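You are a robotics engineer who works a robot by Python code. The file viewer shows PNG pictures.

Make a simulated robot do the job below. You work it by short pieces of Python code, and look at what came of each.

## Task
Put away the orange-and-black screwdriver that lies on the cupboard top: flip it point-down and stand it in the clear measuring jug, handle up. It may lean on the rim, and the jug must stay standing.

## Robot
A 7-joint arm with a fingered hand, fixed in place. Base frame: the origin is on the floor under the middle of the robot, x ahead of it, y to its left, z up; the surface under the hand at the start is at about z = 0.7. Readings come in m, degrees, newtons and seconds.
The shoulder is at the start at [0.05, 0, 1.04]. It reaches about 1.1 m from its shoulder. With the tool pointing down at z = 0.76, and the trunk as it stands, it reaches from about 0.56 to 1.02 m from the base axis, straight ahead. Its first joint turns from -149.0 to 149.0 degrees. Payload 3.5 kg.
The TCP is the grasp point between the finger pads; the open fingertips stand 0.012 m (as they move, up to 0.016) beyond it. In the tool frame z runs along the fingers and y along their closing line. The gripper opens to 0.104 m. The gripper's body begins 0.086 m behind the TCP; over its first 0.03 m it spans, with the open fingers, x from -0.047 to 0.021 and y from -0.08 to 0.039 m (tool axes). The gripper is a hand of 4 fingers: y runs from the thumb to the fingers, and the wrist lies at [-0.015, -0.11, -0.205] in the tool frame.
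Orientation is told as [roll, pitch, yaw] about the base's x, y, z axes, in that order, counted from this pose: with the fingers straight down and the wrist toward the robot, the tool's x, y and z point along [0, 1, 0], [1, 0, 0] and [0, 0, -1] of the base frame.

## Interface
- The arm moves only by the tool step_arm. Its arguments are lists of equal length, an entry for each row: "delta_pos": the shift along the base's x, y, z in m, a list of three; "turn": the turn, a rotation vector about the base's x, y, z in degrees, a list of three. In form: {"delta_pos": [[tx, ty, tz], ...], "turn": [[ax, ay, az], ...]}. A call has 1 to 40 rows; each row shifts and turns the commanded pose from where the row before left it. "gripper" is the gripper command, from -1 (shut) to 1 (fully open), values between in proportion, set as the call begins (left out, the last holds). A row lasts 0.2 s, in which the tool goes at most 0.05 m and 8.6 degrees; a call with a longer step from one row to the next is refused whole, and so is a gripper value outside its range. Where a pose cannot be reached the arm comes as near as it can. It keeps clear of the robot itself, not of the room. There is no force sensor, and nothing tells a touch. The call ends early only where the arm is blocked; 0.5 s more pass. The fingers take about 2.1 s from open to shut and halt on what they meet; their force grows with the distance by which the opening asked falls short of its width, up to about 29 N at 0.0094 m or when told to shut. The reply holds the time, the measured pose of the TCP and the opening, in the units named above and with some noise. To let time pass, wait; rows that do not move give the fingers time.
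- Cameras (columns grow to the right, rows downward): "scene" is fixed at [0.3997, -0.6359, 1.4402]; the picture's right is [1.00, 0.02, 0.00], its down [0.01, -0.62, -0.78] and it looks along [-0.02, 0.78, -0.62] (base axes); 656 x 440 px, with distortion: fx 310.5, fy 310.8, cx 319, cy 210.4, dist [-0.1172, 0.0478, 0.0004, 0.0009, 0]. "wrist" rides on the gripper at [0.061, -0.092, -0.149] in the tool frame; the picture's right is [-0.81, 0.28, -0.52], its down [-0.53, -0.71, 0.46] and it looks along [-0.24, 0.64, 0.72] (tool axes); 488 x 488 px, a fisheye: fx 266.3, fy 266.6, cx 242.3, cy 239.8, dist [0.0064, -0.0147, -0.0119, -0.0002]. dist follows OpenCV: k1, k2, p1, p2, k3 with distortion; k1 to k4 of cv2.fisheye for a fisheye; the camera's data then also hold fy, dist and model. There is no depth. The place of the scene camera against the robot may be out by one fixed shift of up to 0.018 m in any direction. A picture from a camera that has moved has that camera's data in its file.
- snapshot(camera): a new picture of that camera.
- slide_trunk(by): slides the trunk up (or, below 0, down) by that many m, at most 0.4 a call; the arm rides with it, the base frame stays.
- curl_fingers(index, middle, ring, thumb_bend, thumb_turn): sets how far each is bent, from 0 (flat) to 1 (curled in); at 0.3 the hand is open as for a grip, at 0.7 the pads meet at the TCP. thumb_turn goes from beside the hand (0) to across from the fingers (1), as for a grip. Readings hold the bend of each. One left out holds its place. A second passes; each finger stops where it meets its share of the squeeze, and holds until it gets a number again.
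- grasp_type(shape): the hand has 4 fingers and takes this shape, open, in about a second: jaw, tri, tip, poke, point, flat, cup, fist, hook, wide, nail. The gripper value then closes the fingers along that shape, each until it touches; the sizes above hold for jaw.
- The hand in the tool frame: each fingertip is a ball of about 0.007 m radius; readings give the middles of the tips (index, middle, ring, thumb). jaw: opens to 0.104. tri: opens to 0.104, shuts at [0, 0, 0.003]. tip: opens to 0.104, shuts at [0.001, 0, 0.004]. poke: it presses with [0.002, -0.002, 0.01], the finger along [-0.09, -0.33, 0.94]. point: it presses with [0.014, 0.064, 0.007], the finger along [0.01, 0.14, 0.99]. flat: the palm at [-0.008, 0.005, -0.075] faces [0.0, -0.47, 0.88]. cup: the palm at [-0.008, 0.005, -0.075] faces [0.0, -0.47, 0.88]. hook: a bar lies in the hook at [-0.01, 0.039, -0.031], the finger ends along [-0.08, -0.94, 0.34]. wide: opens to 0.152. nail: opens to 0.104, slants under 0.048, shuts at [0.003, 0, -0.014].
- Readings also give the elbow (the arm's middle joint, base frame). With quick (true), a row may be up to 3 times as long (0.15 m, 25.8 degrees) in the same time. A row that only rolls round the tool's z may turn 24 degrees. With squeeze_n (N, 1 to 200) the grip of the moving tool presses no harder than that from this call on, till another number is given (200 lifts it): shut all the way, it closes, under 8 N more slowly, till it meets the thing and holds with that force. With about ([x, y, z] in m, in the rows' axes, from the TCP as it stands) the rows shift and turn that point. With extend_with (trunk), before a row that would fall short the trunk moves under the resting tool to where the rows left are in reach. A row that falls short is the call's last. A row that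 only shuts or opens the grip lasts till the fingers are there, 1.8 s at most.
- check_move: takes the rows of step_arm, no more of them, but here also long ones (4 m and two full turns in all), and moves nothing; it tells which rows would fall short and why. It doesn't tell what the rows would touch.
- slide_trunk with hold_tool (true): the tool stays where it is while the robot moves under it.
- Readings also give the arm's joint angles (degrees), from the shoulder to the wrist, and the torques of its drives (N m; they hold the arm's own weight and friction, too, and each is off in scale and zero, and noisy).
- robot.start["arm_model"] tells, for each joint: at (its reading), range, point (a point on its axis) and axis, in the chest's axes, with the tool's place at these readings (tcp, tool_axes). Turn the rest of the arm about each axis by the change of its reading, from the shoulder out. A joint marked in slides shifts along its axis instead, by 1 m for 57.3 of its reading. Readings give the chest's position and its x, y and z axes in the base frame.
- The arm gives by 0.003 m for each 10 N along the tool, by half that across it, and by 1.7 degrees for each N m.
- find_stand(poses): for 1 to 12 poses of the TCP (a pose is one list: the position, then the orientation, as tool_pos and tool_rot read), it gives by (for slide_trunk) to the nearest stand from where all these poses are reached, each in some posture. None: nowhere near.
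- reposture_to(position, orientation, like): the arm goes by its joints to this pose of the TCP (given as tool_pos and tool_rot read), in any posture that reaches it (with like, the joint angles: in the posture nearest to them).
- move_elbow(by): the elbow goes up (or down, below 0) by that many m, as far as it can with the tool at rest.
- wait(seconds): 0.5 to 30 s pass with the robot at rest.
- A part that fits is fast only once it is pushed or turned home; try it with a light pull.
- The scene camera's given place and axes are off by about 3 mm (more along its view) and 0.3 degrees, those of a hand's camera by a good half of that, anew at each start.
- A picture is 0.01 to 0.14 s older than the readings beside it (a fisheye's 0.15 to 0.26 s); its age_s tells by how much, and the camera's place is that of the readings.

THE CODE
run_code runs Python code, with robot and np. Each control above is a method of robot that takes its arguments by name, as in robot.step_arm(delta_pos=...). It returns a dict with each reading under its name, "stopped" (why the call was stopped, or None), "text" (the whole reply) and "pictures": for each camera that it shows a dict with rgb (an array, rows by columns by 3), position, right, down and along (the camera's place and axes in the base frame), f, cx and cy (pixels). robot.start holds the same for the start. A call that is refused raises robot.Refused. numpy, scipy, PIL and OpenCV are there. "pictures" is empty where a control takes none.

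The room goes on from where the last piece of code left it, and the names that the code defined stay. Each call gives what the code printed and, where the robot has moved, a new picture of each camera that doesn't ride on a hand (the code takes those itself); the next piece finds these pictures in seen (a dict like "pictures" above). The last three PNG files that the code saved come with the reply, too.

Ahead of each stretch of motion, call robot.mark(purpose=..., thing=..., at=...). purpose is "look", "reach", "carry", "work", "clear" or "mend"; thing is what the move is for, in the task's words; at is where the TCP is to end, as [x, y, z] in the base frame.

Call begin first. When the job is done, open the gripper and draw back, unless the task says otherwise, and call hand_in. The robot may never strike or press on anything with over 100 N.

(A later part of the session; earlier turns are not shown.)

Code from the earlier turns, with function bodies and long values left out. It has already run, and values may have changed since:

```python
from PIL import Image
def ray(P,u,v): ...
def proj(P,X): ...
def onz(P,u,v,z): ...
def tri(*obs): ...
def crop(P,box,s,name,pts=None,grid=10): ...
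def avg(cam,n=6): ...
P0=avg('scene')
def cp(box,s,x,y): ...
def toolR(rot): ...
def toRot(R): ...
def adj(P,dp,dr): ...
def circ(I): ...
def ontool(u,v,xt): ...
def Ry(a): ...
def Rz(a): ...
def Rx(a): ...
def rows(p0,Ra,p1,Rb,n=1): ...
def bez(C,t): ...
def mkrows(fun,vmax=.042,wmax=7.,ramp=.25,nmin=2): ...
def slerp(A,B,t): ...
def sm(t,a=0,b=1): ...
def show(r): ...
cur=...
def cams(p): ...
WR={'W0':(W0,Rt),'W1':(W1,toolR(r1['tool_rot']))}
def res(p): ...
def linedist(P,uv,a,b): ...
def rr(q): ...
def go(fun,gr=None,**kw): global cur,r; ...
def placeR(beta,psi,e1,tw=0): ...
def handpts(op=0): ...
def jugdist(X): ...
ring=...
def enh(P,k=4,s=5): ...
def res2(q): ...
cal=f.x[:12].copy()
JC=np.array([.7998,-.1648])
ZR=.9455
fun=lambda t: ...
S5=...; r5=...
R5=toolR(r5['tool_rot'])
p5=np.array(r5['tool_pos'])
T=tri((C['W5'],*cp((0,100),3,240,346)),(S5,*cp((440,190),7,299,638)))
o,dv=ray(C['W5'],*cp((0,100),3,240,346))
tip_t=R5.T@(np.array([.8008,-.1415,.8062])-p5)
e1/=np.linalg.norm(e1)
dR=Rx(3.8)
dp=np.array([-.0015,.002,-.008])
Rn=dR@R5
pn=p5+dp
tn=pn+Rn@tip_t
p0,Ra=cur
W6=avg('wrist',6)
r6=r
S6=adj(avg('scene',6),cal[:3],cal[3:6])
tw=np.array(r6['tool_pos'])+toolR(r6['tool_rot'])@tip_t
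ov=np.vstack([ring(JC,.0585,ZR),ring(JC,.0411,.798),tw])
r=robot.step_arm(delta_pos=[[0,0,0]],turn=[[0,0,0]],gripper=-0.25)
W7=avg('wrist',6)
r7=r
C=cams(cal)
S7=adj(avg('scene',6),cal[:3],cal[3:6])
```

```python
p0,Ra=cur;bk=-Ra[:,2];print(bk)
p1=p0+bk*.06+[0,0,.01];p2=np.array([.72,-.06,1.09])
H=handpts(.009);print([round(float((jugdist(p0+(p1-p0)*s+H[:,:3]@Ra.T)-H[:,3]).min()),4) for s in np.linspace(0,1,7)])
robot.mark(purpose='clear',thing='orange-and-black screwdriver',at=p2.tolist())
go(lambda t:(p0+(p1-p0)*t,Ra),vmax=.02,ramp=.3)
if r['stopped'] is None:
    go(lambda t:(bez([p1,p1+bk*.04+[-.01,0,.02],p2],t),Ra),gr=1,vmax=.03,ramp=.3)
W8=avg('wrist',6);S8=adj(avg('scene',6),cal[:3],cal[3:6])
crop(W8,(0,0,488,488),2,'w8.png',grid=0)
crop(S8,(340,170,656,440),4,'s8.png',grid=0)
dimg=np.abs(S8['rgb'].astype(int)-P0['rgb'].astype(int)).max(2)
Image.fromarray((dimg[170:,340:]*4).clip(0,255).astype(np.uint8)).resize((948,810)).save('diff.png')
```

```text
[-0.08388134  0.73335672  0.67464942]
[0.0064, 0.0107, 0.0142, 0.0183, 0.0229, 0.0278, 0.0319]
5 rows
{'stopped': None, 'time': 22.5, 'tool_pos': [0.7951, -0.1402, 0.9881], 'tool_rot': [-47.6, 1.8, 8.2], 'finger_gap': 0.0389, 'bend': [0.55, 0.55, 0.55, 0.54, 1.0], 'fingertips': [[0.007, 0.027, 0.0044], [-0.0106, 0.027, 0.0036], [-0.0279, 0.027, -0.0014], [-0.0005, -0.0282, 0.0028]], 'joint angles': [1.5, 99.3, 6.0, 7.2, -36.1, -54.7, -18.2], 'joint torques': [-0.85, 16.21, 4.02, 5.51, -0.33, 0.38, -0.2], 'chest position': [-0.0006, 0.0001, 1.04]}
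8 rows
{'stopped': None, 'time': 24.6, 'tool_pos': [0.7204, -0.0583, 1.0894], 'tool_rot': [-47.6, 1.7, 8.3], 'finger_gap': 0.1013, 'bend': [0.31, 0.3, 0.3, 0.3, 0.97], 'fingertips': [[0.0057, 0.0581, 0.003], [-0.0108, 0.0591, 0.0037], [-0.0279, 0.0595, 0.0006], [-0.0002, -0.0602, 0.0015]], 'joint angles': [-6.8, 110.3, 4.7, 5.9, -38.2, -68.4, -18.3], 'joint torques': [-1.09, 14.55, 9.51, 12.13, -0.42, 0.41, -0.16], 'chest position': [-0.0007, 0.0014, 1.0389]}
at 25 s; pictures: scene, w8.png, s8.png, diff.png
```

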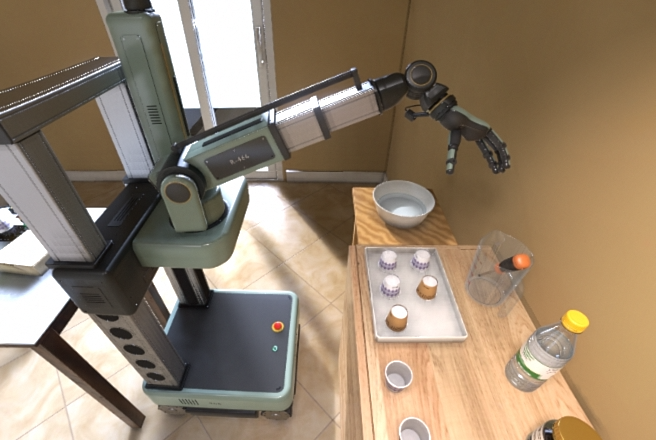

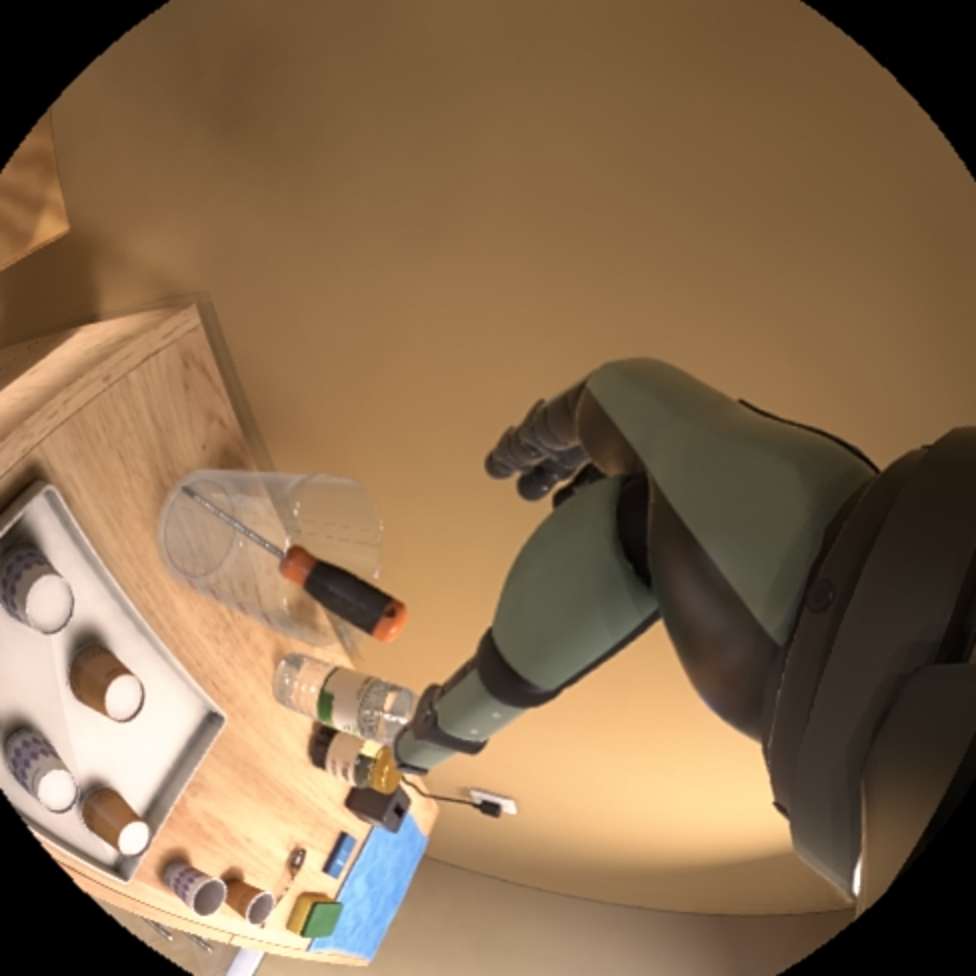

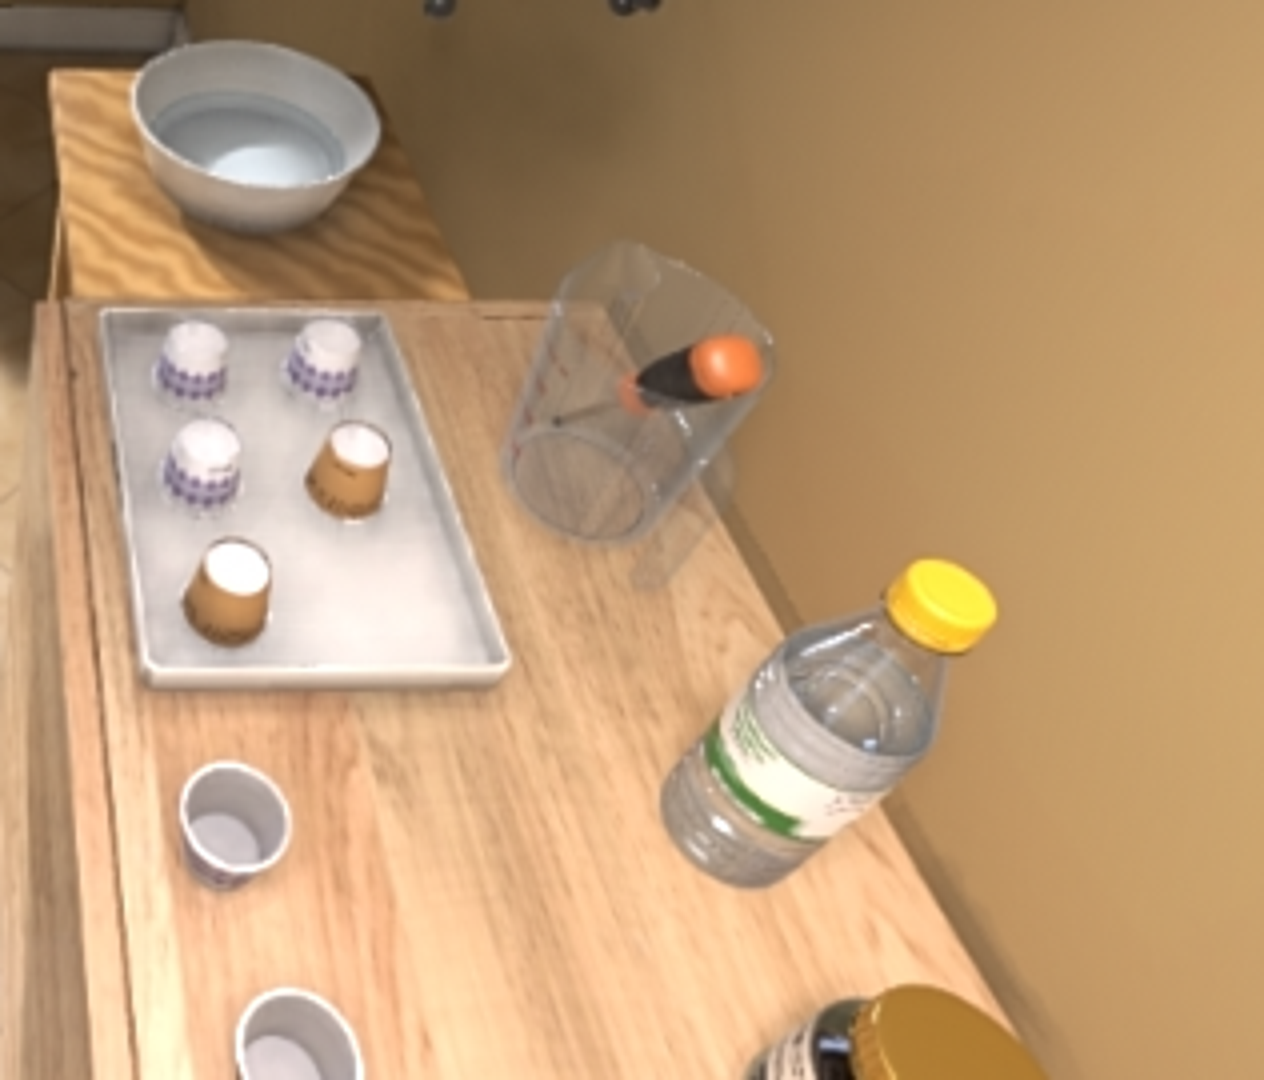

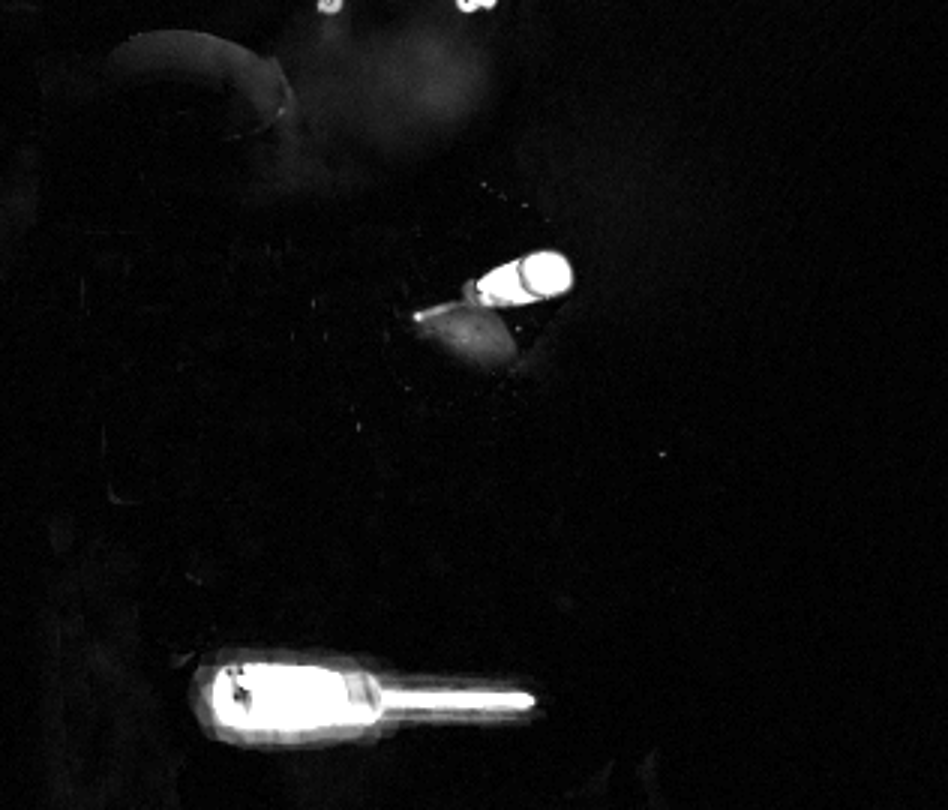

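Request:
hand_in()

```text
Handed in.
```

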